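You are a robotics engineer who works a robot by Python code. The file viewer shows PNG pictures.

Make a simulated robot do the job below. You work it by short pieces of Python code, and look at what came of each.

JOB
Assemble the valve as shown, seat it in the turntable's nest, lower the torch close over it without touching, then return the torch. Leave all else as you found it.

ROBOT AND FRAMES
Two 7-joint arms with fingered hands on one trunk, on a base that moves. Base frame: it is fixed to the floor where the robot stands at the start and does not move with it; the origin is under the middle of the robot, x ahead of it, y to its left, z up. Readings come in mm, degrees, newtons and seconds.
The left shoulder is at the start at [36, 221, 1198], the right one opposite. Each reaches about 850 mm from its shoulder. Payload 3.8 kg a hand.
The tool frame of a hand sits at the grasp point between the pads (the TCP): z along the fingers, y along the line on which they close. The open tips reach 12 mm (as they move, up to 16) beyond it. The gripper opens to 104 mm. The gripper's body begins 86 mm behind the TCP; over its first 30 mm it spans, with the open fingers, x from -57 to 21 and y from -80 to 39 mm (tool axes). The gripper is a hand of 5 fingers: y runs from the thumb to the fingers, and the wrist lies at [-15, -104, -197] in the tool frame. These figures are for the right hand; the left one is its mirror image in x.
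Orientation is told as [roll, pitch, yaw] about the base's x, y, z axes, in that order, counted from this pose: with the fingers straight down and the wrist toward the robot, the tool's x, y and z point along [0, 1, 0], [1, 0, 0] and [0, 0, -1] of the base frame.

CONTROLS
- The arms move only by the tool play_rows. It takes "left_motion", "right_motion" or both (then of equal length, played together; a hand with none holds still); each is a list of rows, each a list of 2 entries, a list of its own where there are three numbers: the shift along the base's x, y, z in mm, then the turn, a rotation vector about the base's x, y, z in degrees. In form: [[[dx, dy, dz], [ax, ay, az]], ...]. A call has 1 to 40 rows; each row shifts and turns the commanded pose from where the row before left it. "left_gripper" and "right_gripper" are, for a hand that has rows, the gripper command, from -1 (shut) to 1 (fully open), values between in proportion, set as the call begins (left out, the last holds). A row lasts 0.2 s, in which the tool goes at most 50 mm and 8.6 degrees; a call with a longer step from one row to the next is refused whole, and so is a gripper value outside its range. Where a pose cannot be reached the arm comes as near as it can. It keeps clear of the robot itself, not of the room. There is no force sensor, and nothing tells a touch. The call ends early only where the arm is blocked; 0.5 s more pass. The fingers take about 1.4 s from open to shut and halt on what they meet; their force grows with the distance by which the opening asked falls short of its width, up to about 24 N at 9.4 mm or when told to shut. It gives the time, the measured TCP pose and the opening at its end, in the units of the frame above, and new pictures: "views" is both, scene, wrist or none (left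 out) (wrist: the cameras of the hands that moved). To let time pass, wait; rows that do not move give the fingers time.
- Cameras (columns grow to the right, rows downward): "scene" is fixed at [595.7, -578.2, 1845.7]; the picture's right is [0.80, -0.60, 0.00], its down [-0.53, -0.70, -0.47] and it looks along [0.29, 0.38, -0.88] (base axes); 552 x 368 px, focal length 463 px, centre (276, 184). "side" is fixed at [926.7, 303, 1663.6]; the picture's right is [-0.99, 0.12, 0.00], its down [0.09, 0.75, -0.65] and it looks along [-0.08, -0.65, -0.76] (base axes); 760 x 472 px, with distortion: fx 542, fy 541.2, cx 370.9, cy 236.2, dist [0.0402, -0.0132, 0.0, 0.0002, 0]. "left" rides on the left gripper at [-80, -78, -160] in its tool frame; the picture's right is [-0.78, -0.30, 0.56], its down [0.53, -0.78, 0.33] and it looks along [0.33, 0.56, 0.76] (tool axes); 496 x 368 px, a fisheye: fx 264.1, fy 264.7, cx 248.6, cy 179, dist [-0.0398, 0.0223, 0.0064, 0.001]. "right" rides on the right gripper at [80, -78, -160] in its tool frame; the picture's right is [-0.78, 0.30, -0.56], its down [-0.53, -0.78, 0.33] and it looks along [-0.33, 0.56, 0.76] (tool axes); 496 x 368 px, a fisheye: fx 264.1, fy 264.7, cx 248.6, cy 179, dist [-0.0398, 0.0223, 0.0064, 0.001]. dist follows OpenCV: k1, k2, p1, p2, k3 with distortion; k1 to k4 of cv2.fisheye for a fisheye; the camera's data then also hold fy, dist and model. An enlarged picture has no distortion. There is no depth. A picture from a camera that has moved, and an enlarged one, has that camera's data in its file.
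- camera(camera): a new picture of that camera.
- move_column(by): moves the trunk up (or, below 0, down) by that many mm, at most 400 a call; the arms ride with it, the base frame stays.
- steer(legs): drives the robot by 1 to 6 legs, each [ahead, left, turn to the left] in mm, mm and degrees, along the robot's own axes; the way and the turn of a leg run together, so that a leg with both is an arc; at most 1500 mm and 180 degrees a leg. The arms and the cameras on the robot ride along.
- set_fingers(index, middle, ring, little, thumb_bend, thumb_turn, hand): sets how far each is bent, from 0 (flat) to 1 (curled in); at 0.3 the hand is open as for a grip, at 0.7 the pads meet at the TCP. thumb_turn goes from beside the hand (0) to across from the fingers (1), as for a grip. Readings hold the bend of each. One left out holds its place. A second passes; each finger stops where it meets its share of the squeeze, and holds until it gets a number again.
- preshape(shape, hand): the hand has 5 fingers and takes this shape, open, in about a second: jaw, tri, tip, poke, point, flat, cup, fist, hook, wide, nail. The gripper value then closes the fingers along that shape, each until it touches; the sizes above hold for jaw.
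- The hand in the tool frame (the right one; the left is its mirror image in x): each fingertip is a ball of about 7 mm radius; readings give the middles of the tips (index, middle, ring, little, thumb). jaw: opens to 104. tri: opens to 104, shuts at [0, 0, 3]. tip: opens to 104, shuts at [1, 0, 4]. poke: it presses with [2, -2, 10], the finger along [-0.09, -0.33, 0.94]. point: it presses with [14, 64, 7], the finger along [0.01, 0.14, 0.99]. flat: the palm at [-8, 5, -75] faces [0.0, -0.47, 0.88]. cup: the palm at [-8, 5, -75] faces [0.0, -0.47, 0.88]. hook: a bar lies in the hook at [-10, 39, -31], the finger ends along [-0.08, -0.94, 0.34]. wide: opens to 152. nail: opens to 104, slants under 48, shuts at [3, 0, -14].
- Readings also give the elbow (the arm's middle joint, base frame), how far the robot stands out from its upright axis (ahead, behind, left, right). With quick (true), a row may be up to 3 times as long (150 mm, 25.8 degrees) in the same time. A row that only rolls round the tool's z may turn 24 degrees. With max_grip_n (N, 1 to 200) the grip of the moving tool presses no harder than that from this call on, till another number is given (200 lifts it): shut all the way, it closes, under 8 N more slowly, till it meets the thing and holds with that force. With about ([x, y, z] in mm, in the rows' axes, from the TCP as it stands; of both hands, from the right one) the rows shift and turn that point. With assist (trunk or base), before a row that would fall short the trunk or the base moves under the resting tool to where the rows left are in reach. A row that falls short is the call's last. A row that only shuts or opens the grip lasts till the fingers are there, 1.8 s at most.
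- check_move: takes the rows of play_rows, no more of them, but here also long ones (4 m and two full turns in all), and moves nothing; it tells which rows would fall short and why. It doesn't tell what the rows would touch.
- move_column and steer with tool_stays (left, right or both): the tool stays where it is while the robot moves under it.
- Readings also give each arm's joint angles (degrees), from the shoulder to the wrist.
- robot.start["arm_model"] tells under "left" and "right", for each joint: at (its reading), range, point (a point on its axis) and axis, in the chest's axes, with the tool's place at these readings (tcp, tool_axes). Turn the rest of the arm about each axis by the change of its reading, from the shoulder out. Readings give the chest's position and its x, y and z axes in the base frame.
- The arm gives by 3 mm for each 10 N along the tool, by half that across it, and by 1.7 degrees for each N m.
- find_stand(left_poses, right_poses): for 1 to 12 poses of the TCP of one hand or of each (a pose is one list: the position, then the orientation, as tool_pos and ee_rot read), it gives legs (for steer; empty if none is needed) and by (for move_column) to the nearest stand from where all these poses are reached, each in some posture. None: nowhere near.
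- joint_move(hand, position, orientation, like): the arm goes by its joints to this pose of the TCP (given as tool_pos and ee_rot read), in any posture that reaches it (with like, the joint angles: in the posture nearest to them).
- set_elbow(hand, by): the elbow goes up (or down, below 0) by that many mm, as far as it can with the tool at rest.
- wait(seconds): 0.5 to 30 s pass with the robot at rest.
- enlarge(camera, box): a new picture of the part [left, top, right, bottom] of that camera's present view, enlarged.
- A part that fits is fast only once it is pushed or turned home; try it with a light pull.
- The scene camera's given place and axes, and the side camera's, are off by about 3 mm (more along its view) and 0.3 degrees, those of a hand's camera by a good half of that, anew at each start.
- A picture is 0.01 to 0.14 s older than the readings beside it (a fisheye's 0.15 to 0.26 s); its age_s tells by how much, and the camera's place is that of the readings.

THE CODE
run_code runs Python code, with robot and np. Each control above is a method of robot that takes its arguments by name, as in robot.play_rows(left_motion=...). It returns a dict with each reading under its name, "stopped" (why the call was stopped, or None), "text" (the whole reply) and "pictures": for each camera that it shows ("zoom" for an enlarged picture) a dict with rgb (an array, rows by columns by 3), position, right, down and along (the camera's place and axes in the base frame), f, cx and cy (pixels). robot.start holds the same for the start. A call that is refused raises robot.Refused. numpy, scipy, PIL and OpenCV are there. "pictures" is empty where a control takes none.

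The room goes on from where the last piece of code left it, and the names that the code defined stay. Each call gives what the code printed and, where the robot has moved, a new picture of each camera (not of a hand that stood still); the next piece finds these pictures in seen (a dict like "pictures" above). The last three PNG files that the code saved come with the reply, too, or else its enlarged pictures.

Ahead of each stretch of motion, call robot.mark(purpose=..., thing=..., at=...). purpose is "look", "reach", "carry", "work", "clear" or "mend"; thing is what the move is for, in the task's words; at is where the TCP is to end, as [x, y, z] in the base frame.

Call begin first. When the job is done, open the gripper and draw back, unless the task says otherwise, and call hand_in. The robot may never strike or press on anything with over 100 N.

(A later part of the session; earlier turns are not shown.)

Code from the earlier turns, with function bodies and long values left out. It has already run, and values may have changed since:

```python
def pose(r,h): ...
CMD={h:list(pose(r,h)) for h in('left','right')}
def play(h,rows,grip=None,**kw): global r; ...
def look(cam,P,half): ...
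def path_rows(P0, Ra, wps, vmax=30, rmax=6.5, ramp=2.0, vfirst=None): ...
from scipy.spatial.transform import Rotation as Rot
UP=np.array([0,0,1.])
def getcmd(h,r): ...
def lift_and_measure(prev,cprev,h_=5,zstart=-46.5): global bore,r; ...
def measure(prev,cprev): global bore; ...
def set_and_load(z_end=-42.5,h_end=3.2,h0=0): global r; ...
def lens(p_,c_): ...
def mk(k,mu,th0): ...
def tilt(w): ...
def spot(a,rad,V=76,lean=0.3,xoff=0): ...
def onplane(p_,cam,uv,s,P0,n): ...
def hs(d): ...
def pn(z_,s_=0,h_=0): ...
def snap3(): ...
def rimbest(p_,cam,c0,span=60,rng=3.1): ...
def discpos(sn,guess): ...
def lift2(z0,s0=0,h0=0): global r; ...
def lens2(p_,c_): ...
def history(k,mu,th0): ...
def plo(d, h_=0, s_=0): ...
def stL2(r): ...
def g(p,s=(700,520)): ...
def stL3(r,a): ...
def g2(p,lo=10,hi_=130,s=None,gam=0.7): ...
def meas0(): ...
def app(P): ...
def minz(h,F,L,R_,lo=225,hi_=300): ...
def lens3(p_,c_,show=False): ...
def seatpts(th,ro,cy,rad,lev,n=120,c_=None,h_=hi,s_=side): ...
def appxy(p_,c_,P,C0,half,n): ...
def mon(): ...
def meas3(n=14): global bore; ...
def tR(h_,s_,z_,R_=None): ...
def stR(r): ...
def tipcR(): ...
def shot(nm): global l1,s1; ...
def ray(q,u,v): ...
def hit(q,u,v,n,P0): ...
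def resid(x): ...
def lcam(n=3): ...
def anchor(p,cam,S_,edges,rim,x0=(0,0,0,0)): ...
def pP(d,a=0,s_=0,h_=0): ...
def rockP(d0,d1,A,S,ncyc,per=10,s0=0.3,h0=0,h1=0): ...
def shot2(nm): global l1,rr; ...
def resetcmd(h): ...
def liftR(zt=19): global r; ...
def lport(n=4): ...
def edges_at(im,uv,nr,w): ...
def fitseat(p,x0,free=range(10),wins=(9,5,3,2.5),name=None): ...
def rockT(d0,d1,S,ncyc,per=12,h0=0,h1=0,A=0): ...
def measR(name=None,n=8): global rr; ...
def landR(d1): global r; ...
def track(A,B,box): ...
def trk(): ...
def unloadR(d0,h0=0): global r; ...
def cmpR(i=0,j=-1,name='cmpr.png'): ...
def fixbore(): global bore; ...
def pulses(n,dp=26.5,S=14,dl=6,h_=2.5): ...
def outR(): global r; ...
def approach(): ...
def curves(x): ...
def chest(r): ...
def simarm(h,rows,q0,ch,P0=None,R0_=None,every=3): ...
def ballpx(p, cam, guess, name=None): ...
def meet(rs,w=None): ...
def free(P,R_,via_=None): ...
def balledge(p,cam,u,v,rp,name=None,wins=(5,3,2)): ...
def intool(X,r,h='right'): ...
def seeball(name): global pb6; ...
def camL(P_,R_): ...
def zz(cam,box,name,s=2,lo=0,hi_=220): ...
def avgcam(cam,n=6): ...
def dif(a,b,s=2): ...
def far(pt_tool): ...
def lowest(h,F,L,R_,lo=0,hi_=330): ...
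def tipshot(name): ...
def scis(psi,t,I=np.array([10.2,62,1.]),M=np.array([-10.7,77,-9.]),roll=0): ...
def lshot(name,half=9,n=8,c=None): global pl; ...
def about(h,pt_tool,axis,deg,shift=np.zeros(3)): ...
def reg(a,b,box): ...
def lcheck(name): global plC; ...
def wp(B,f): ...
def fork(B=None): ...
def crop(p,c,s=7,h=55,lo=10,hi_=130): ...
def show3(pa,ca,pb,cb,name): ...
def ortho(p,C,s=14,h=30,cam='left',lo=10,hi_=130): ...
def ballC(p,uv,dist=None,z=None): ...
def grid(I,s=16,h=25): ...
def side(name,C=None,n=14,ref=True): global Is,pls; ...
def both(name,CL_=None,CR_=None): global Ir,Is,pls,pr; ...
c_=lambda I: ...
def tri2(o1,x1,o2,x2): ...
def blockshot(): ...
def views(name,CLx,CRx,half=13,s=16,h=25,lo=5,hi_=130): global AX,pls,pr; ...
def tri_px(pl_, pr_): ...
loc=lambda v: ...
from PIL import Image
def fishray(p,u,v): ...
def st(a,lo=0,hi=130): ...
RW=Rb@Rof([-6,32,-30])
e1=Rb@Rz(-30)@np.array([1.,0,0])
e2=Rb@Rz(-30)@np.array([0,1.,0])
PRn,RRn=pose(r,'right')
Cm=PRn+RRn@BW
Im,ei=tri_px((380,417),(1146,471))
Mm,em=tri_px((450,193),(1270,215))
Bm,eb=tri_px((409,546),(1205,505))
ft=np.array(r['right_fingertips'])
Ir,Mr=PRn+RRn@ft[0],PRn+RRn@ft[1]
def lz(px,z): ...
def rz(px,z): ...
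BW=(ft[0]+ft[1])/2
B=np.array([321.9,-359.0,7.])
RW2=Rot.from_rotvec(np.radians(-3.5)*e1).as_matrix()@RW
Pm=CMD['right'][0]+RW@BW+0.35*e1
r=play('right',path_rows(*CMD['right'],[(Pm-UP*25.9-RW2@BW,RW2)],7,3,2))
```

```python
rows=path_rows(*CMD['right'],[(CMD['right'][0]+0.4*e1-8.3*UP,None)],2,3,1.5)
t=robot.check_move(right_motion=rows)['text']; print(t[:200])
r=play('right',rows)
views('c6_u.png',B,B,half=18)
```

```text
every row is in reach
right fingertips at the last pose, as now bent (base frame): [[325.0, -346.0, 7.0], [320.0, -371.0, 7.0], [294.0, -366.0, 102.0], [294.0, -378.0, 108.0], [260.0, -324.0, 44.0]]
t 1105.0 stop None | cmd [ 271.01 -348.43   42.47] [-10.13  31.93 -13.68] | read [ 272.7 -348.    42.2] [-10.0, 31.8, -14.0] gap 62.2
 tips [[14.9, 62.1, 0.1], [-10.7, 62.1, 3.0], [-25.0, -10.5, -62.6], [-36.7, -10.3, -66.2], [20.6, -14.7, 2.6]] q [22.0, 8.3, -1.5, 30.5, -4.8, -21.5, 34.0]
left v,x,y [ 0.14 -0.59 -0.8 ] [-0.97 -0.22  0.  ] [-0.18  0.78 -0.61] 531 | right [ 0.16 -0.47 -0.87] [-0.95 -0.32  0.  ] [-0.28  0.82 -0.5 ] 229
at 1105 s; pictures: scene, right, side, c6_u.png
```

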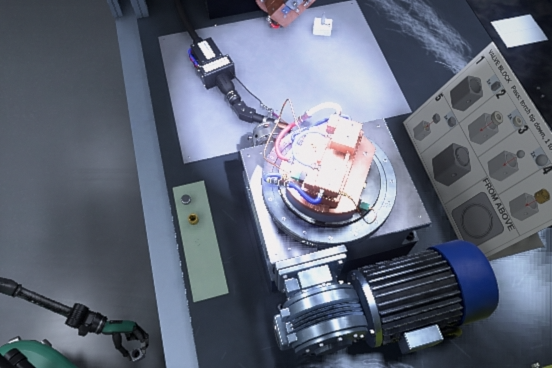

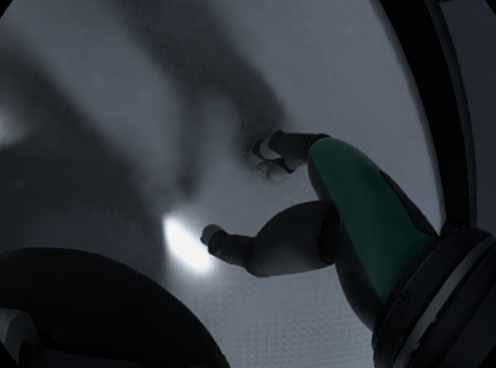

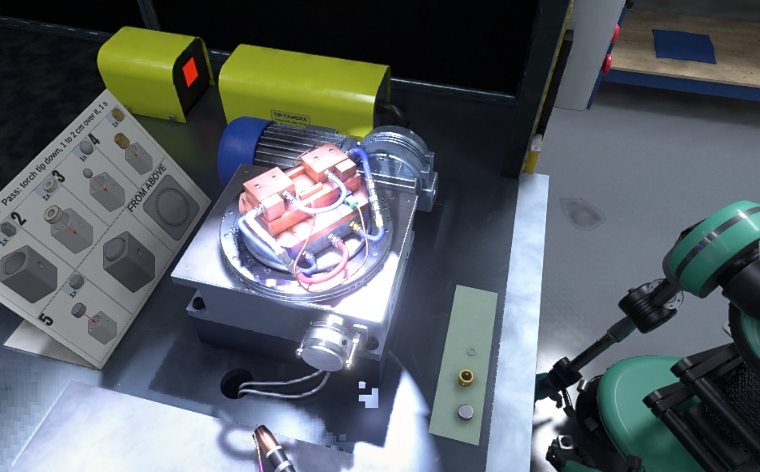

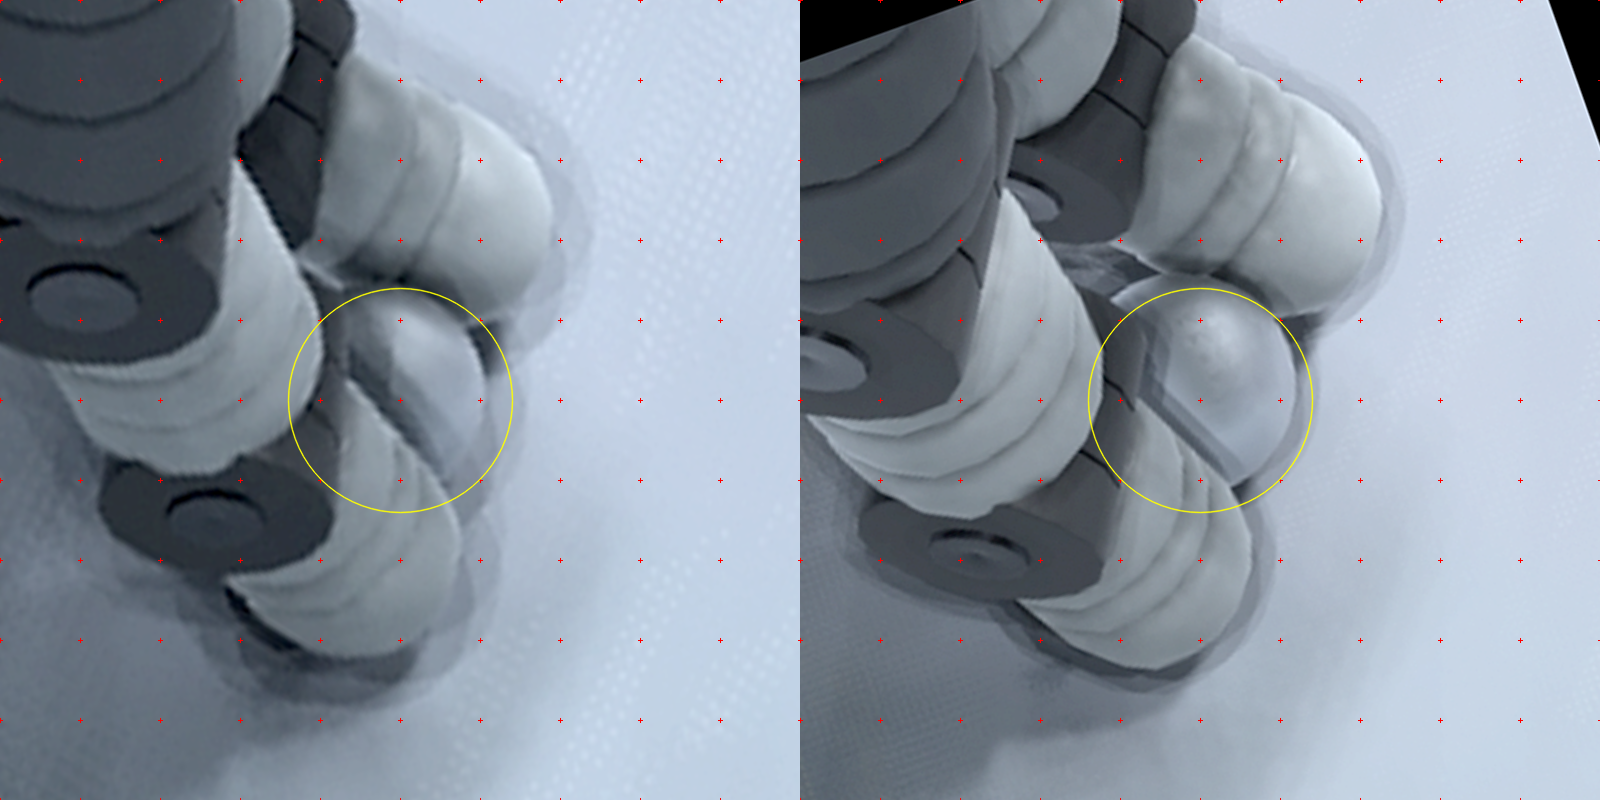

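```python
rows=[[[0,0,-0.6],[0,0,0]]]*2+[[[0,0,0],[0,0,0]]]+[[[0,0,d],[0,0,0]] for d in (1.2,2,3,3,2.5,1.5)]
r=play('right',rows)
views('c6_v.png',B+UP*12,B+UP*12,half=18)
```

```text
t 1107.2 stop None | cmd [ 271.01 -348.43   54.47] [-10.13  31.93 -13.68] | read [ 271.8 -347.6   53. ] [-10.2, 32.2, -14.0] gap 62.9
 tips [[13.6, 63.3, -0.1], [-11.9, 62.8, 3.6], [-25.0, -10.5, -62.6], [-36.7, -10.3, -66.2], [20.6, -14.7, 2.6]] q [17.6, 8.7, -1.4, 39.3, -3.4, -26.1, 33.0]
left v,x,y [ 0.14 -0.6  -0.79] [-0.97 -0.22  0.  ] [-0.18  0.77 -0.62] 522 | right [ 0.16 -0.48 -0.86] [-0.95 -0.31  0.  ] [-0.27  0.82 -0.5 ] 228
at 1107 s; pictures: scene, right, side, c6_v.png
```

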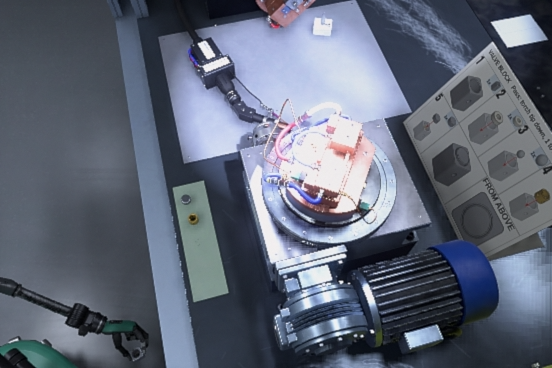

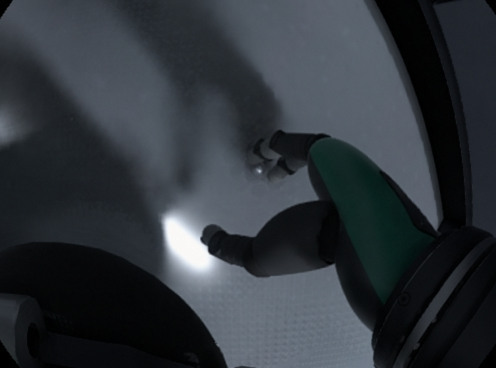

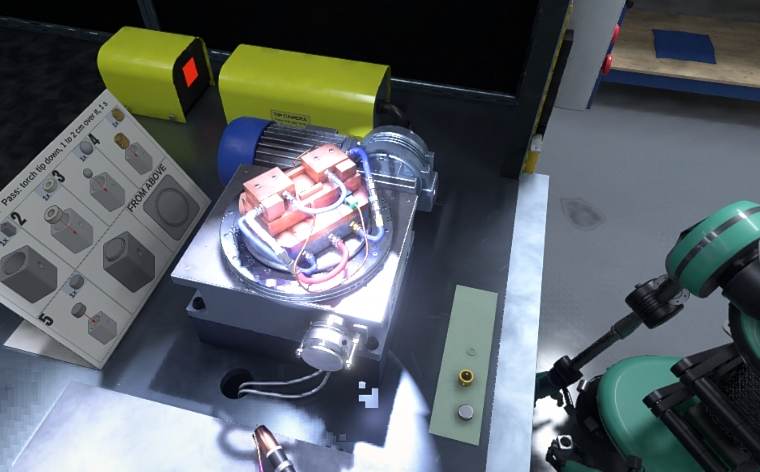

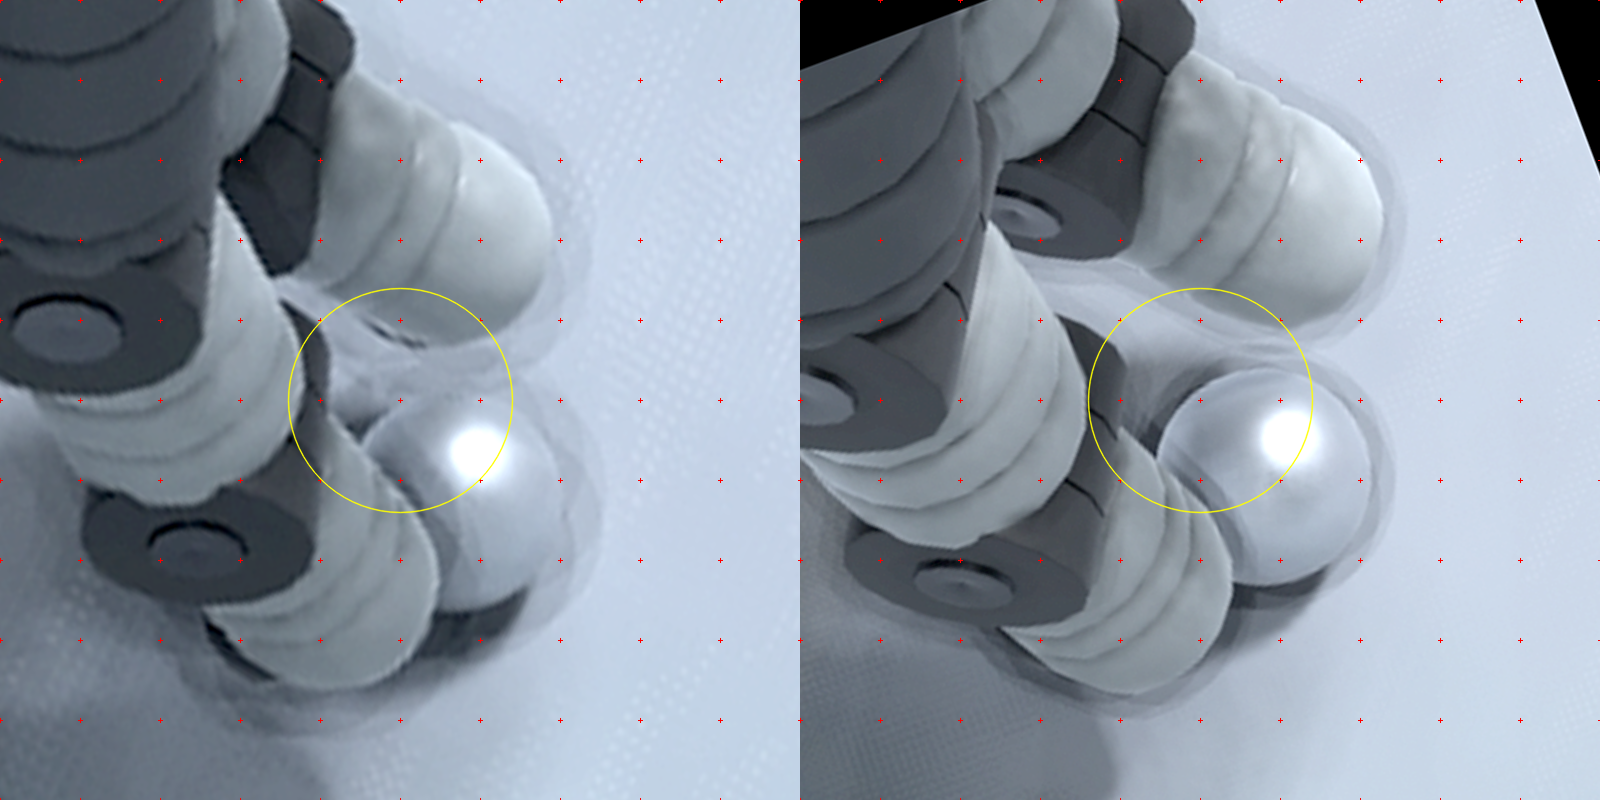

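```python
dv=-4.1*e1-2.3*e2; B=B+np.array([*(-5.3*e1-2.0*e2)[:2],0])
rows=path_rows(*CMD['right'],[(CMD['right'][0]+dv-3*UP,None),(CMD['right'][0]+dv-12.0*UP,None)],3,3,1.5)
r=play('right',rows,max_grip_n=16)
views('c6_w.png',B,B,half=18)
```

```text
t 1109.0 stop None | cmd [ 266.54 -349.86   42.47] [-10.13  31.93 -13.68] | read [ 268.  -349.1   43.7] [-10.1, 31.6, -14.0] gap 61.9
 tips [[13.4, 61.0, 0.2], [-11.5, 61.6, 4.5], [-25.0, -10.5, -62.6], [-36.7, -10.3, -66.2], [20.6, -14.7, 2.6]] q [21.3, 8.1, -1.2, 31.0, -5.8, -21.1, 34.7]
left v,x,y [ 0.13 -0.59 -0.79] [-0.98 -0.21  0.  ] [-0.17  0.78 -0.61] 532 | right [ 0.16 -0.48 -0.86] [-0.95 -0.31  0.  ] [-0.27  0.82 -0.5 ] 229
at 1109 s; pictures: scene, right, side, c6_w.png
```

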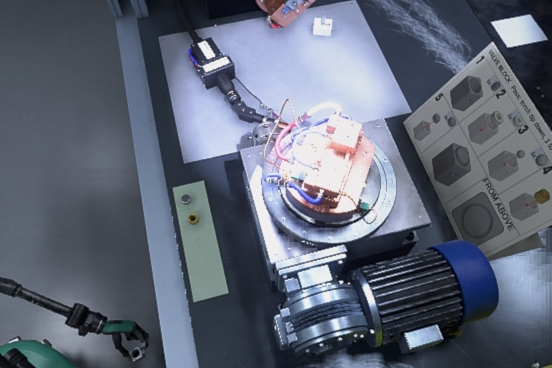

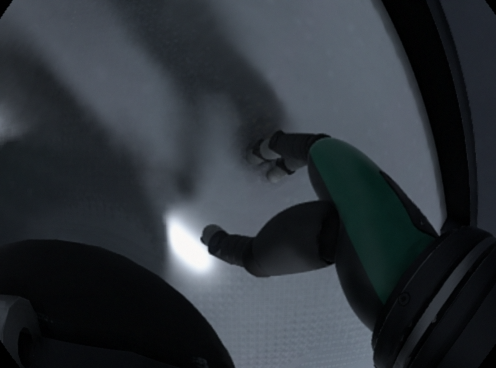

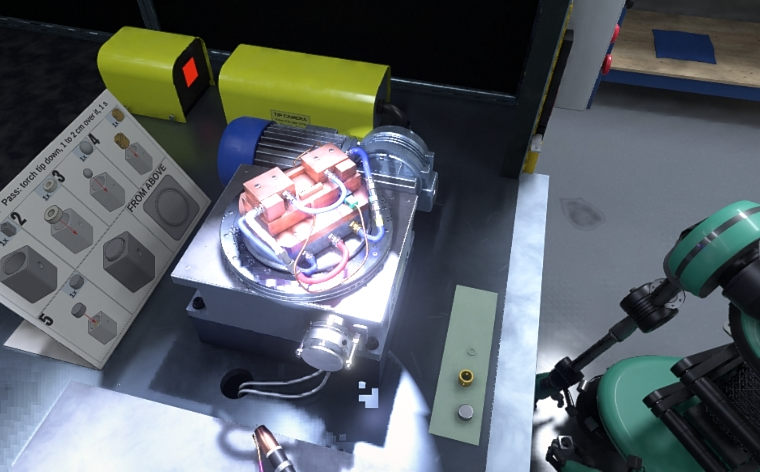

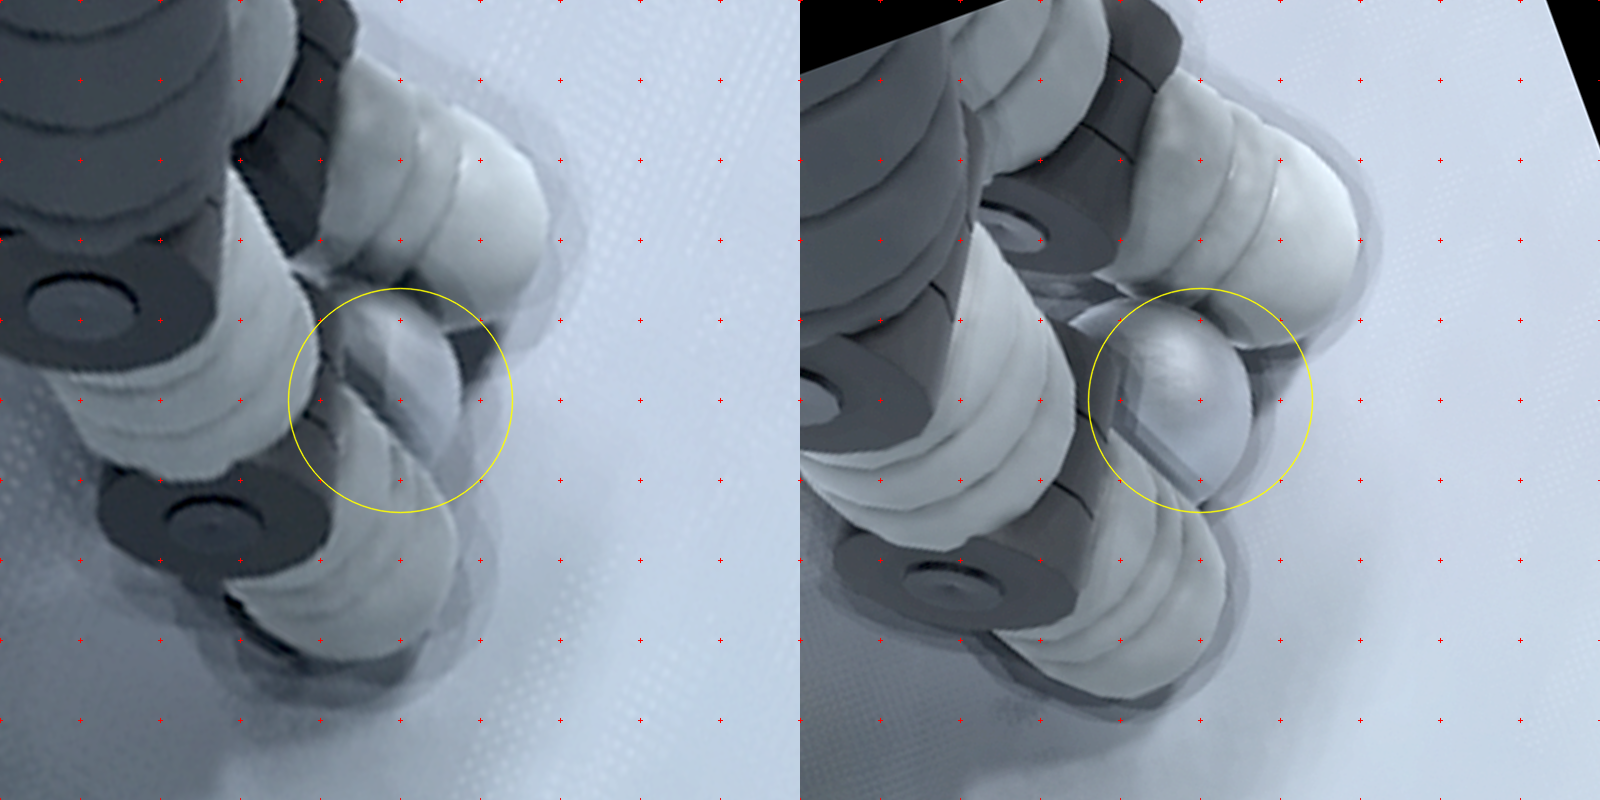

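```python
rows=path_rows(*CMD['right'],[(CMD['right'][0]+2.3*e1+0.2*UP,None)],1.2,3,1)
r=play('right',rows)
views('c6_x.png',B,B,half=18)
```

```text
t 1110.1 stop None | cmd [ 268.79 -350.32   42.67] [-10.13  31.93 -13.68] | read [ 269.1 -348.2   44. ] [-10.1, 31.9, -13.9] gap 61.9
 tips [[13.4, 61.0, 0.2], [-11.5, 61.6, 4.5], [-25.0, -10.5, -62.6], [-36.7, -10.3, -66.2], [20.6, -14.7, 2.6]] q [21.5, 8.2, -1.3, 31.1, -5.1, -21.5, 34.1]
left v,x,y [ 0.13 -0.59 -0.79] [-0.98 -0.21  0.  ] [-0.17  0.78 -0.61] 532 | right [ 0.15 -0.48 -0.86] [-0.95 -0.3   0.  ] [-0.26  0.83 -0.5 ] 229
at 1110 s; pictures: scene, side, c6_x.png
```

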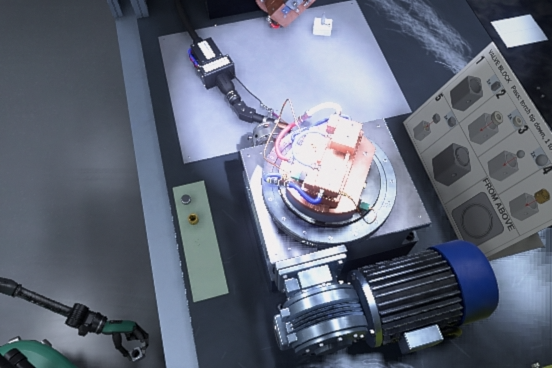

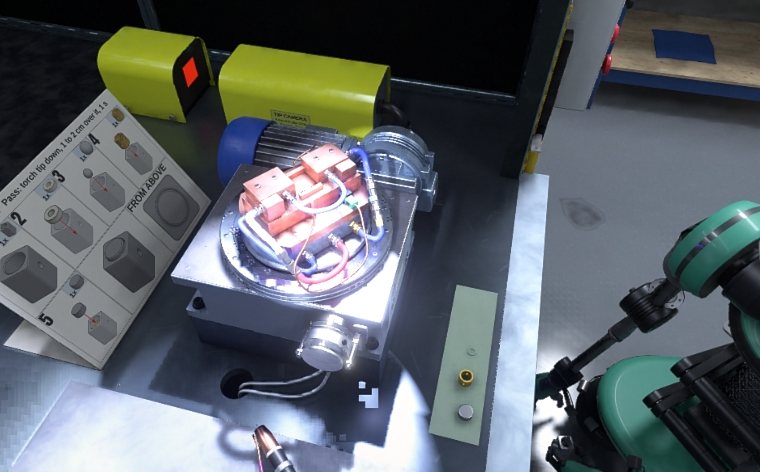

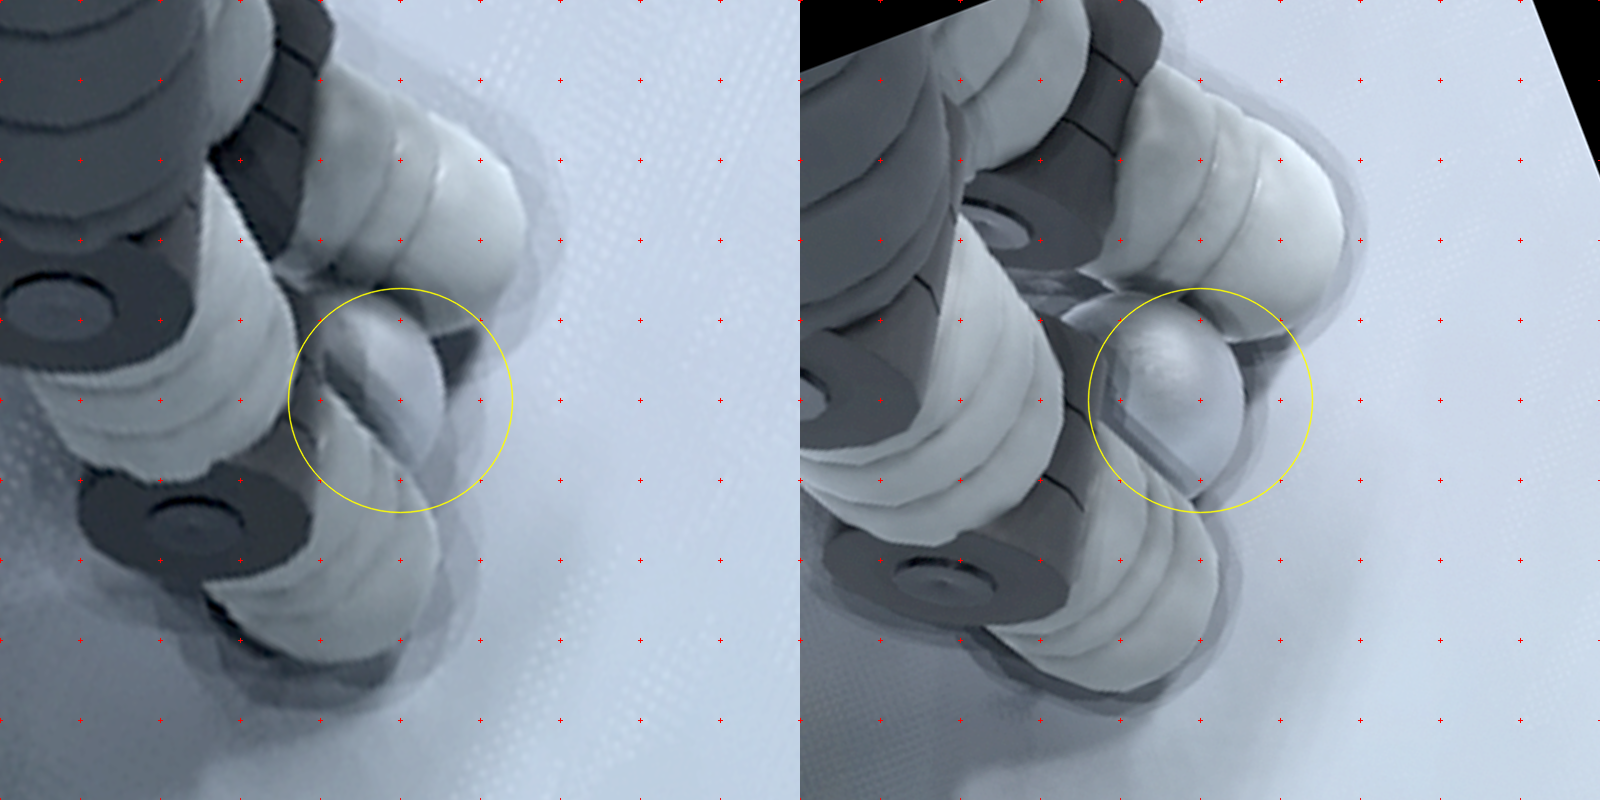

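```python
rows=[[[0,0,d],[0,0,0]] for d in (0.8,1.5,2,2,1.7,1.0)]
r=play('right',rows)
views('c6_y.png',B+UP*6,B+UP*6,half=18)
```

```text
t 1111.8 stop None | cmd [ 268.79 -350.32   51.67] [-10.13  31.93 -13.68] | read [ 269.6 -348.3   50.8] [-10.2, 32.2, -14.0] gap 63.0
 tips [[14.5, 62.6, -0.5], [-10.9, 64.1, 1.1], [-25.0, -10.5, -62.6], [-36.7, -10.3, -66.2], [20.6, -14.7, 2.6]] q [18.1, 8.7, -1.3, 37.7, -3.4, -25.1, 32.9]
left v,x,y [ 0.13 -0.6  -0.79] [-0.98 -0.21  0.  ] [-0.16  0.77 -0.61] 527 | right [ 0.15 -0.48 -0.87] [-0.96 -0.29  0.  ] [-0.25  0.83 -0.5 ] 229
at 1112 s; pictures: scene, right, side, c6_y.png
```

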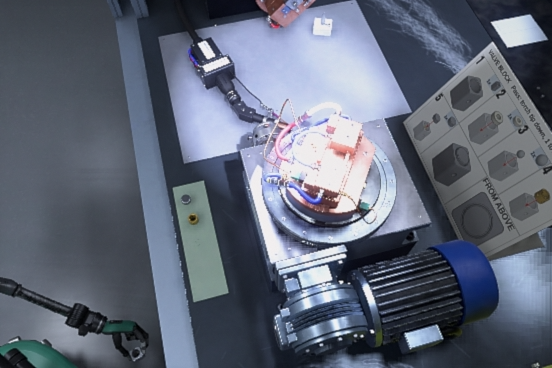

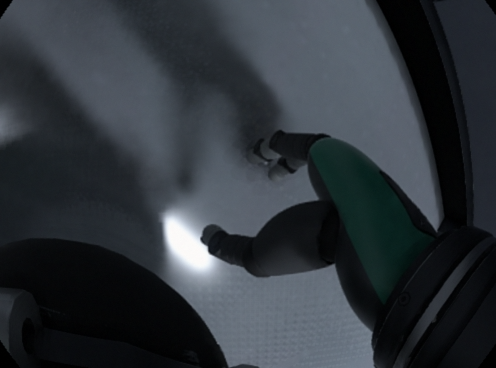

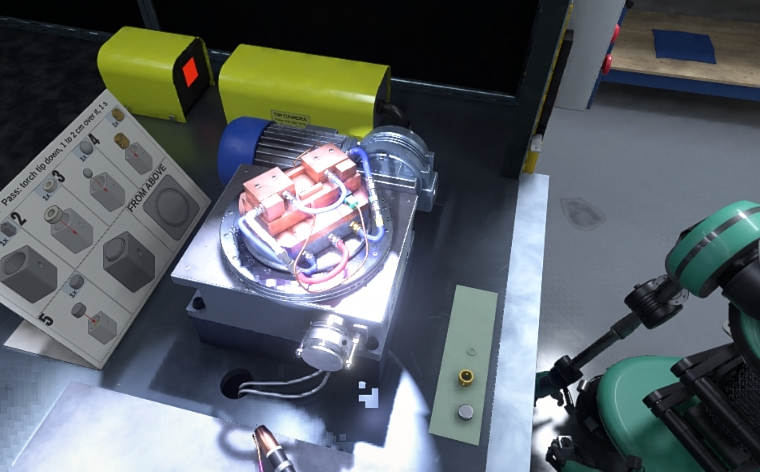

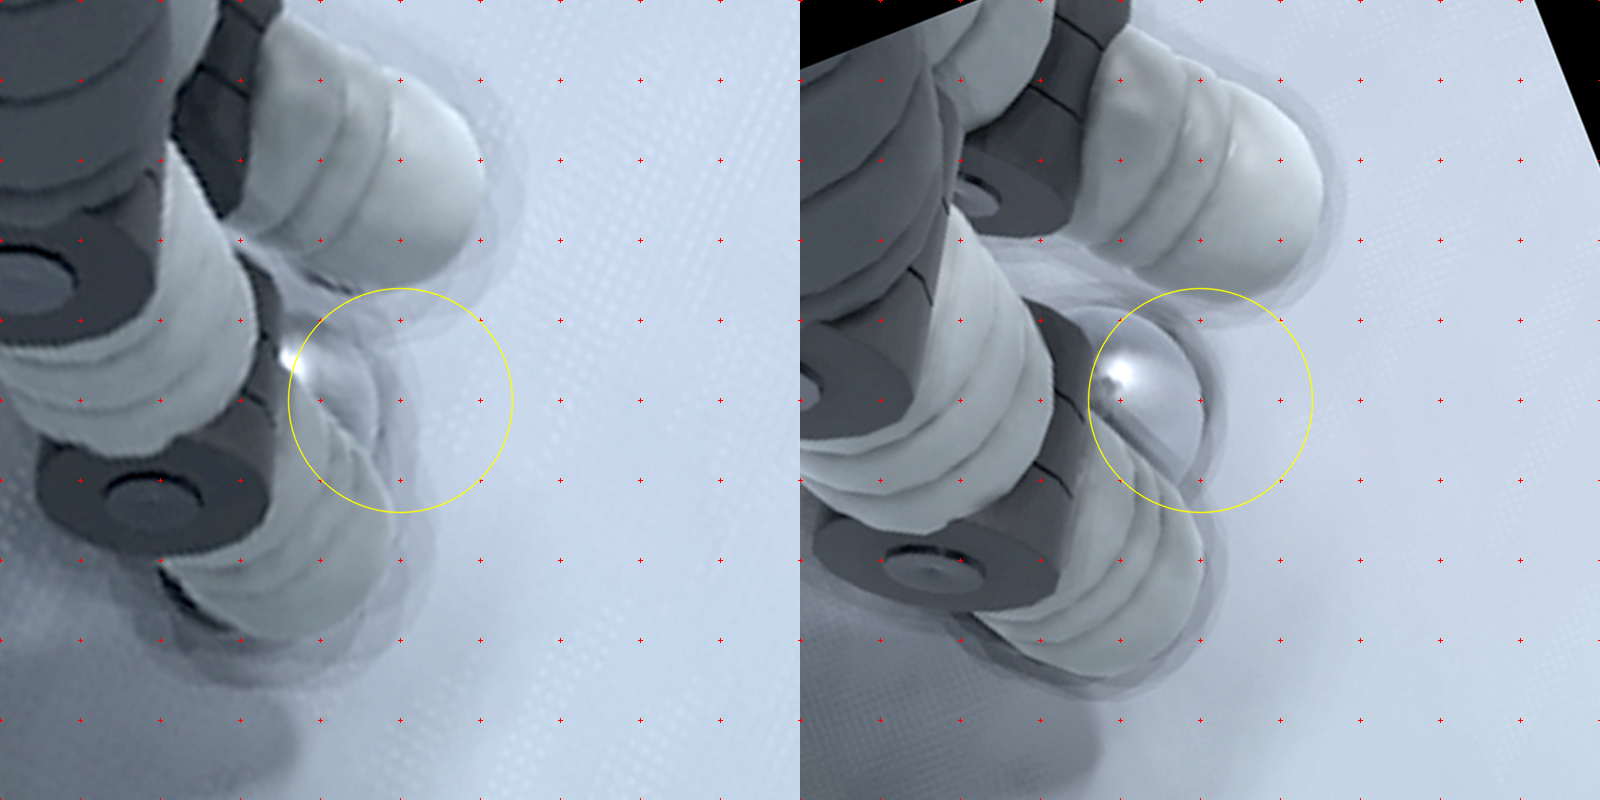

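```python
dv=4.2*e1-0.4*e2; B=B+6.3*e1
rows=path_rows(*CMD['right'],[(CMD['right'][0]+dv-0.5*UP,None),(CMD['right'][0]+dv-7.4*UP,None)],2.2,3,1.5)
r=play('right',rows)
views('c6_z.png',B,B,half=18)
```

```text
t 1113.5 stop None | cmd [ 272.83 -351.55   44.27] [-10.13  31.93 -13.68] | read [ 273.6 -351.2   43.1] [-10.0, 32.2, -14.0] gap 62.6
 tips [[14.5, 62.6, -0.5], [-11.5, 61.3, 3.4], [-25.0, -10.5, -62.6], [-36.7, -10.3, -66.2], [20.6, -14.7, 2.6]] q [22.4, 8.6, -1.5, 30.2, -3.7, -21.7, 32.8]
left v,x,y [ 0.14 -0.59 -0.79] [-0.97 -0.23  0.  ] [-0.18  0.77 -0.61] 533 | right [ 0.15 -0.48 -0.87] [-0.95 -0.3   0.  ] [-0.26  0.83 -0.5 ] 229
at 1114 s; pictures: scene, right, side, c6_z.png
```

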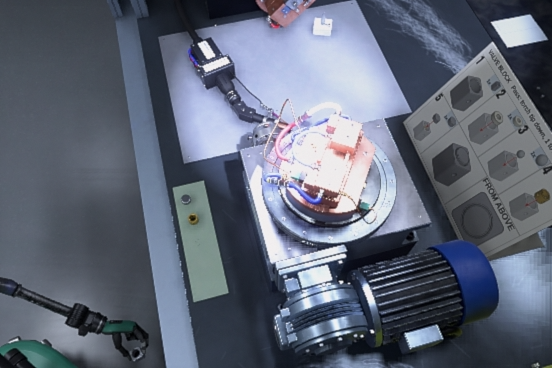

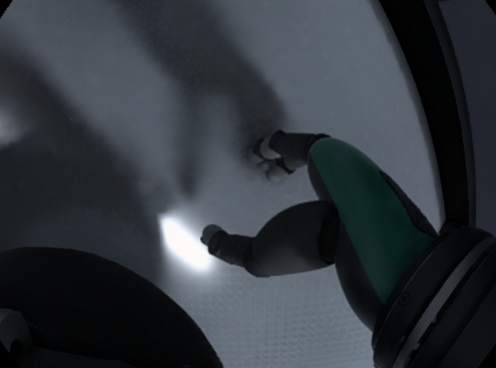

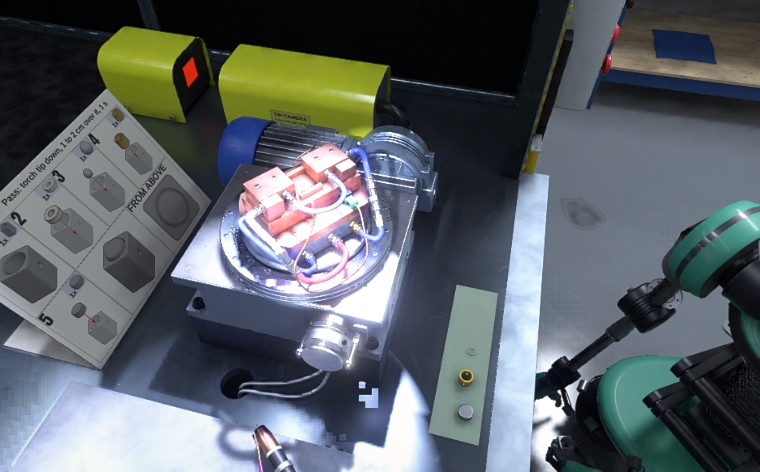

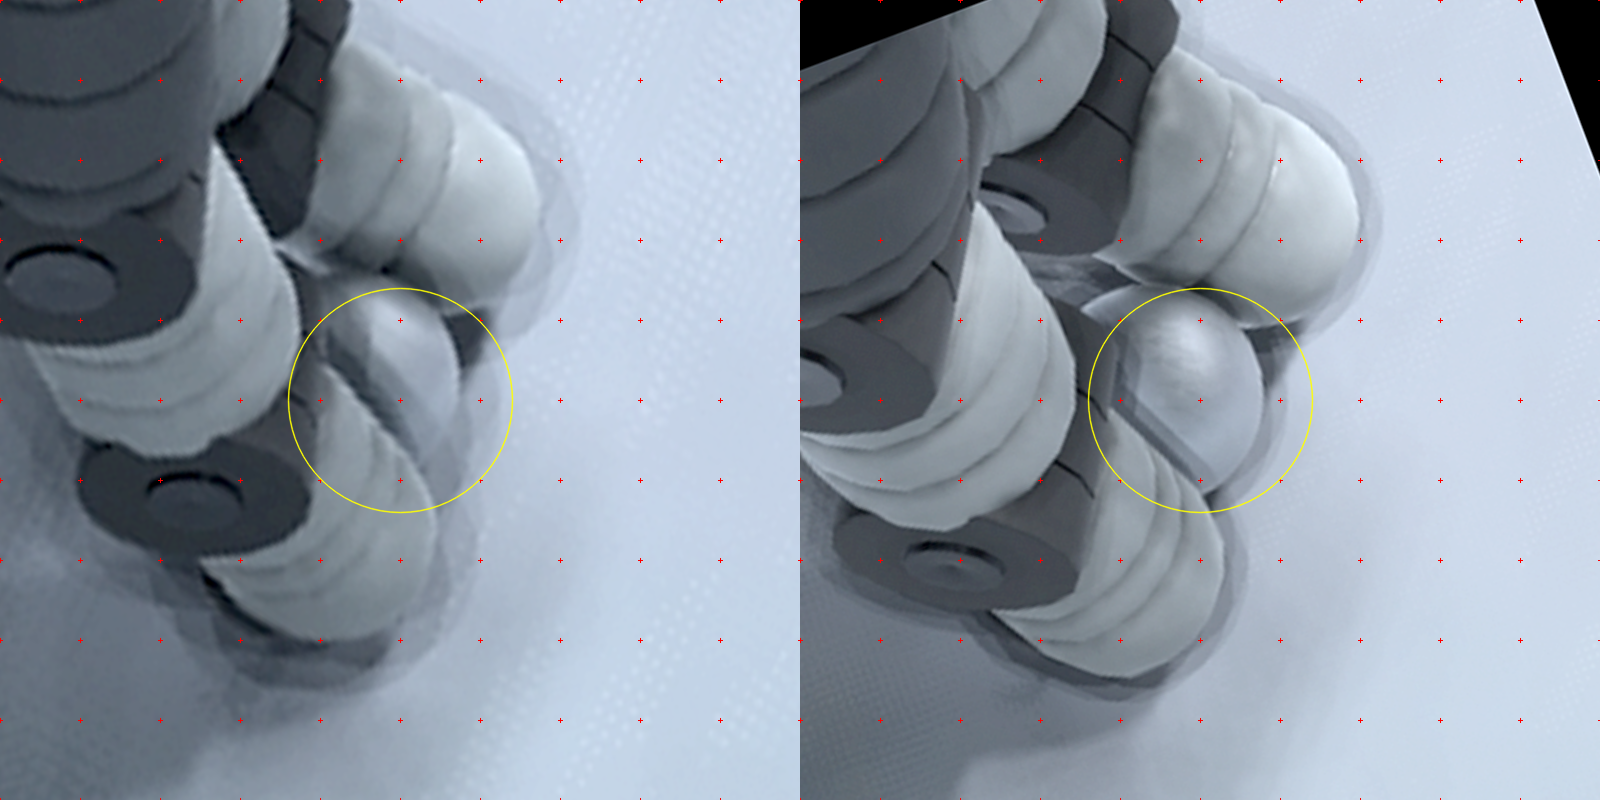

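```python
rows=[[[0,0,d],[0,0,0]] for d in (1.0,2,2.3,1.7)]
r=play('right',rows)
views('c6_a1.png',B+UP*4,B+UP*4,half=18)
```

```text
t 1114.9 stop None | cmd [ 272.83 -351.55   51.27] [-10.13  31.93 -13.68] | read [ 273.1 -350.3   49.6] [-10.1, 32.2, -14.1] gap 62.8
 tips [[14.5, 62.6, -0.5], [-12.6, 65.3, 0.7], [-25.0, -10.5, -62.6], [-36.7, -10.3, -66.2], [20.6, -14.7, 2.6]] q [18.9, 8.9, -1.3, 36.8, -2.9, -24.9, 32.4]
left v,x,y [ 0.14 -0.6  -0.79] [-0.97 -0.23  0.  ] [-0.18  0.77 -0.61] 529 | right [ 0.15 -0.47 -0.87] [-0.95 -0.31  0.  ] [-0.27  0.83 -0.49] 231
at 1115 s; pictures: scene, right, side, c6_a1.png
```

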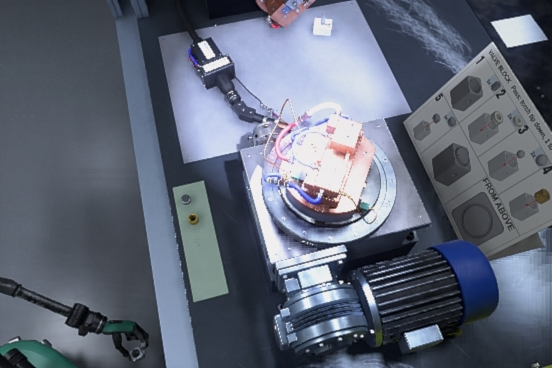

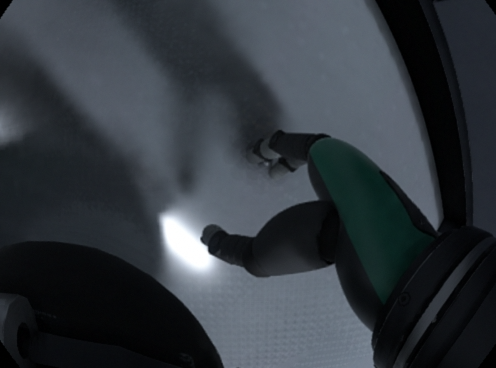

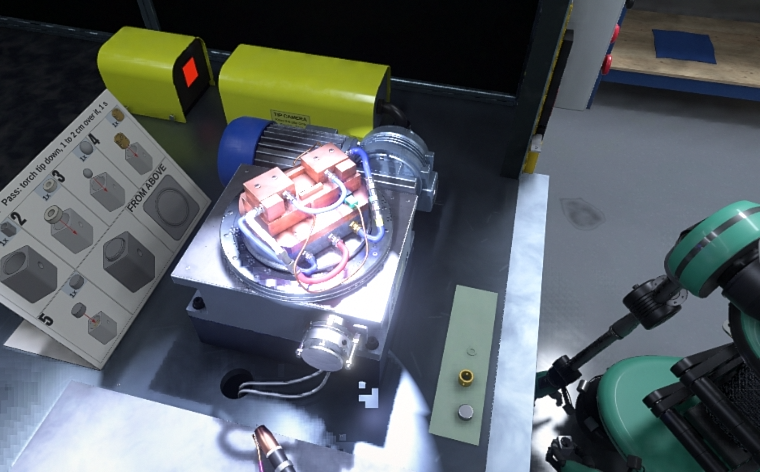

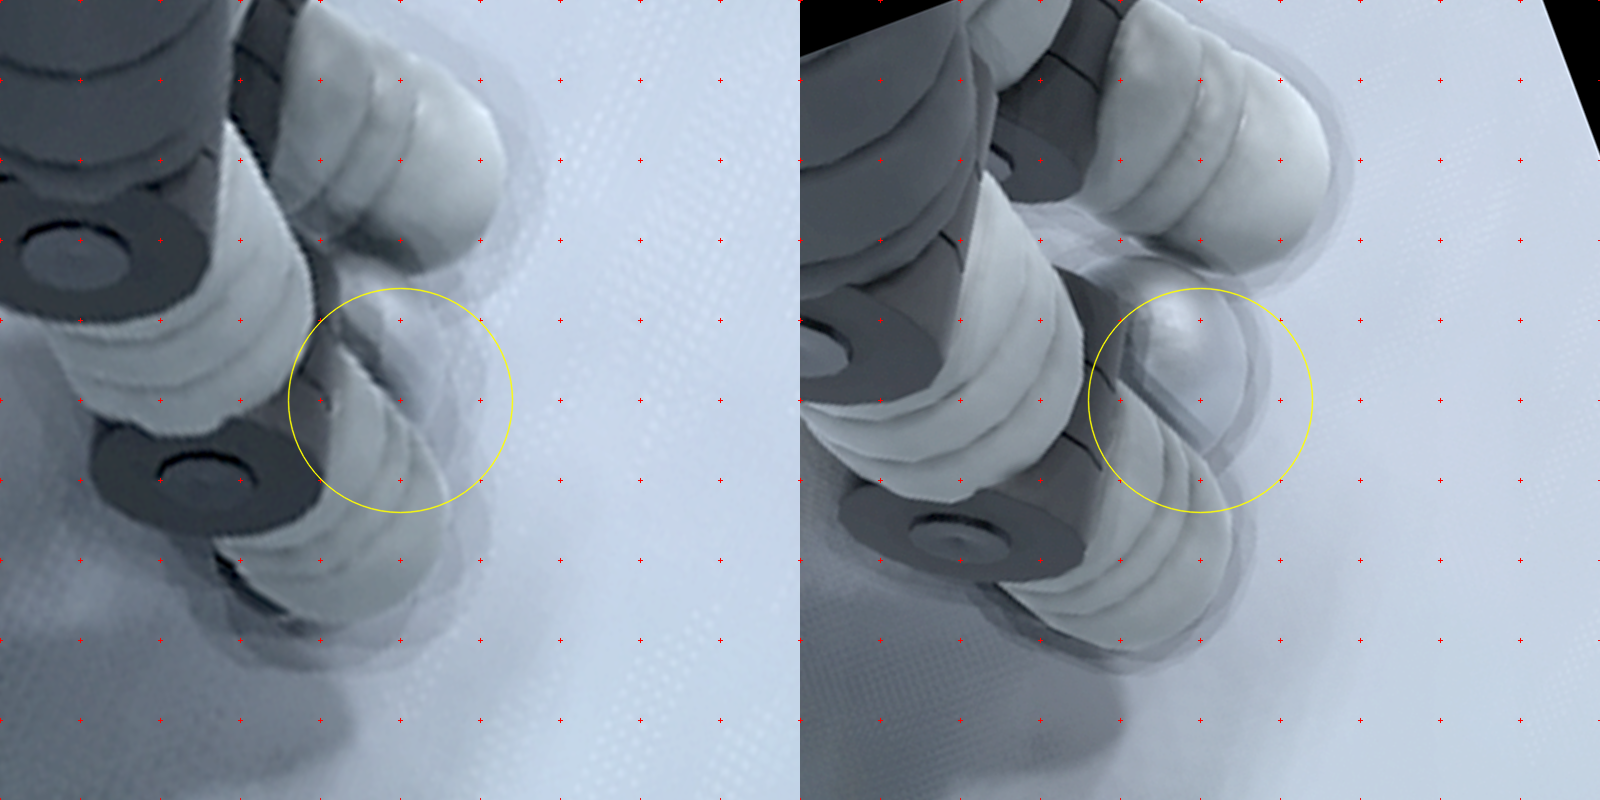

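```python
r=play('right',[[[0,0,-d],[0,0,0]] for d in (1.2,2,1.8,1.0)])
r=robot.set_fingers(hand='right',index=0.26); print(r['clock'],r['right_bend'],r['right_fingertips'][:2])
film=[look('right',B,18) for i in range(3)]
Image.fromarray(np.hstack([grid(ortho(p_,B,s=12,h=25,cam='right',lo=0,hi_=110)[0],12,25) for p_ in film])).save('c6_a2.png')
```

```text
t 1116.5 stop None | cmd [ 272.83 -351.55   45.27] [-10.13  31.93 -13.68] | read [ 273.6 -349.7   44.1] [-10.1, 32.2, -14.1] gap 62.8
 tips [[14.5, 62.6, -0.5], [-12.4, 63.7, 3.2], [-25.0, -10.5, -62.6], [-36.7, -10.3, -66.2], [20.6, -14.7, 2.6]] q [21.7, 8.6, -1.4, 31.4, -3.5, -22.3, 32.7]
1117.9 [0.27, 0.28, 1.0, 0.99, 0.44, 0.9] [[5.5, 64.1, 0.2], [-10.8, 62.8, 3.5]]
at 1119 s; pictures: scene, right, side, c6_a2.png
```

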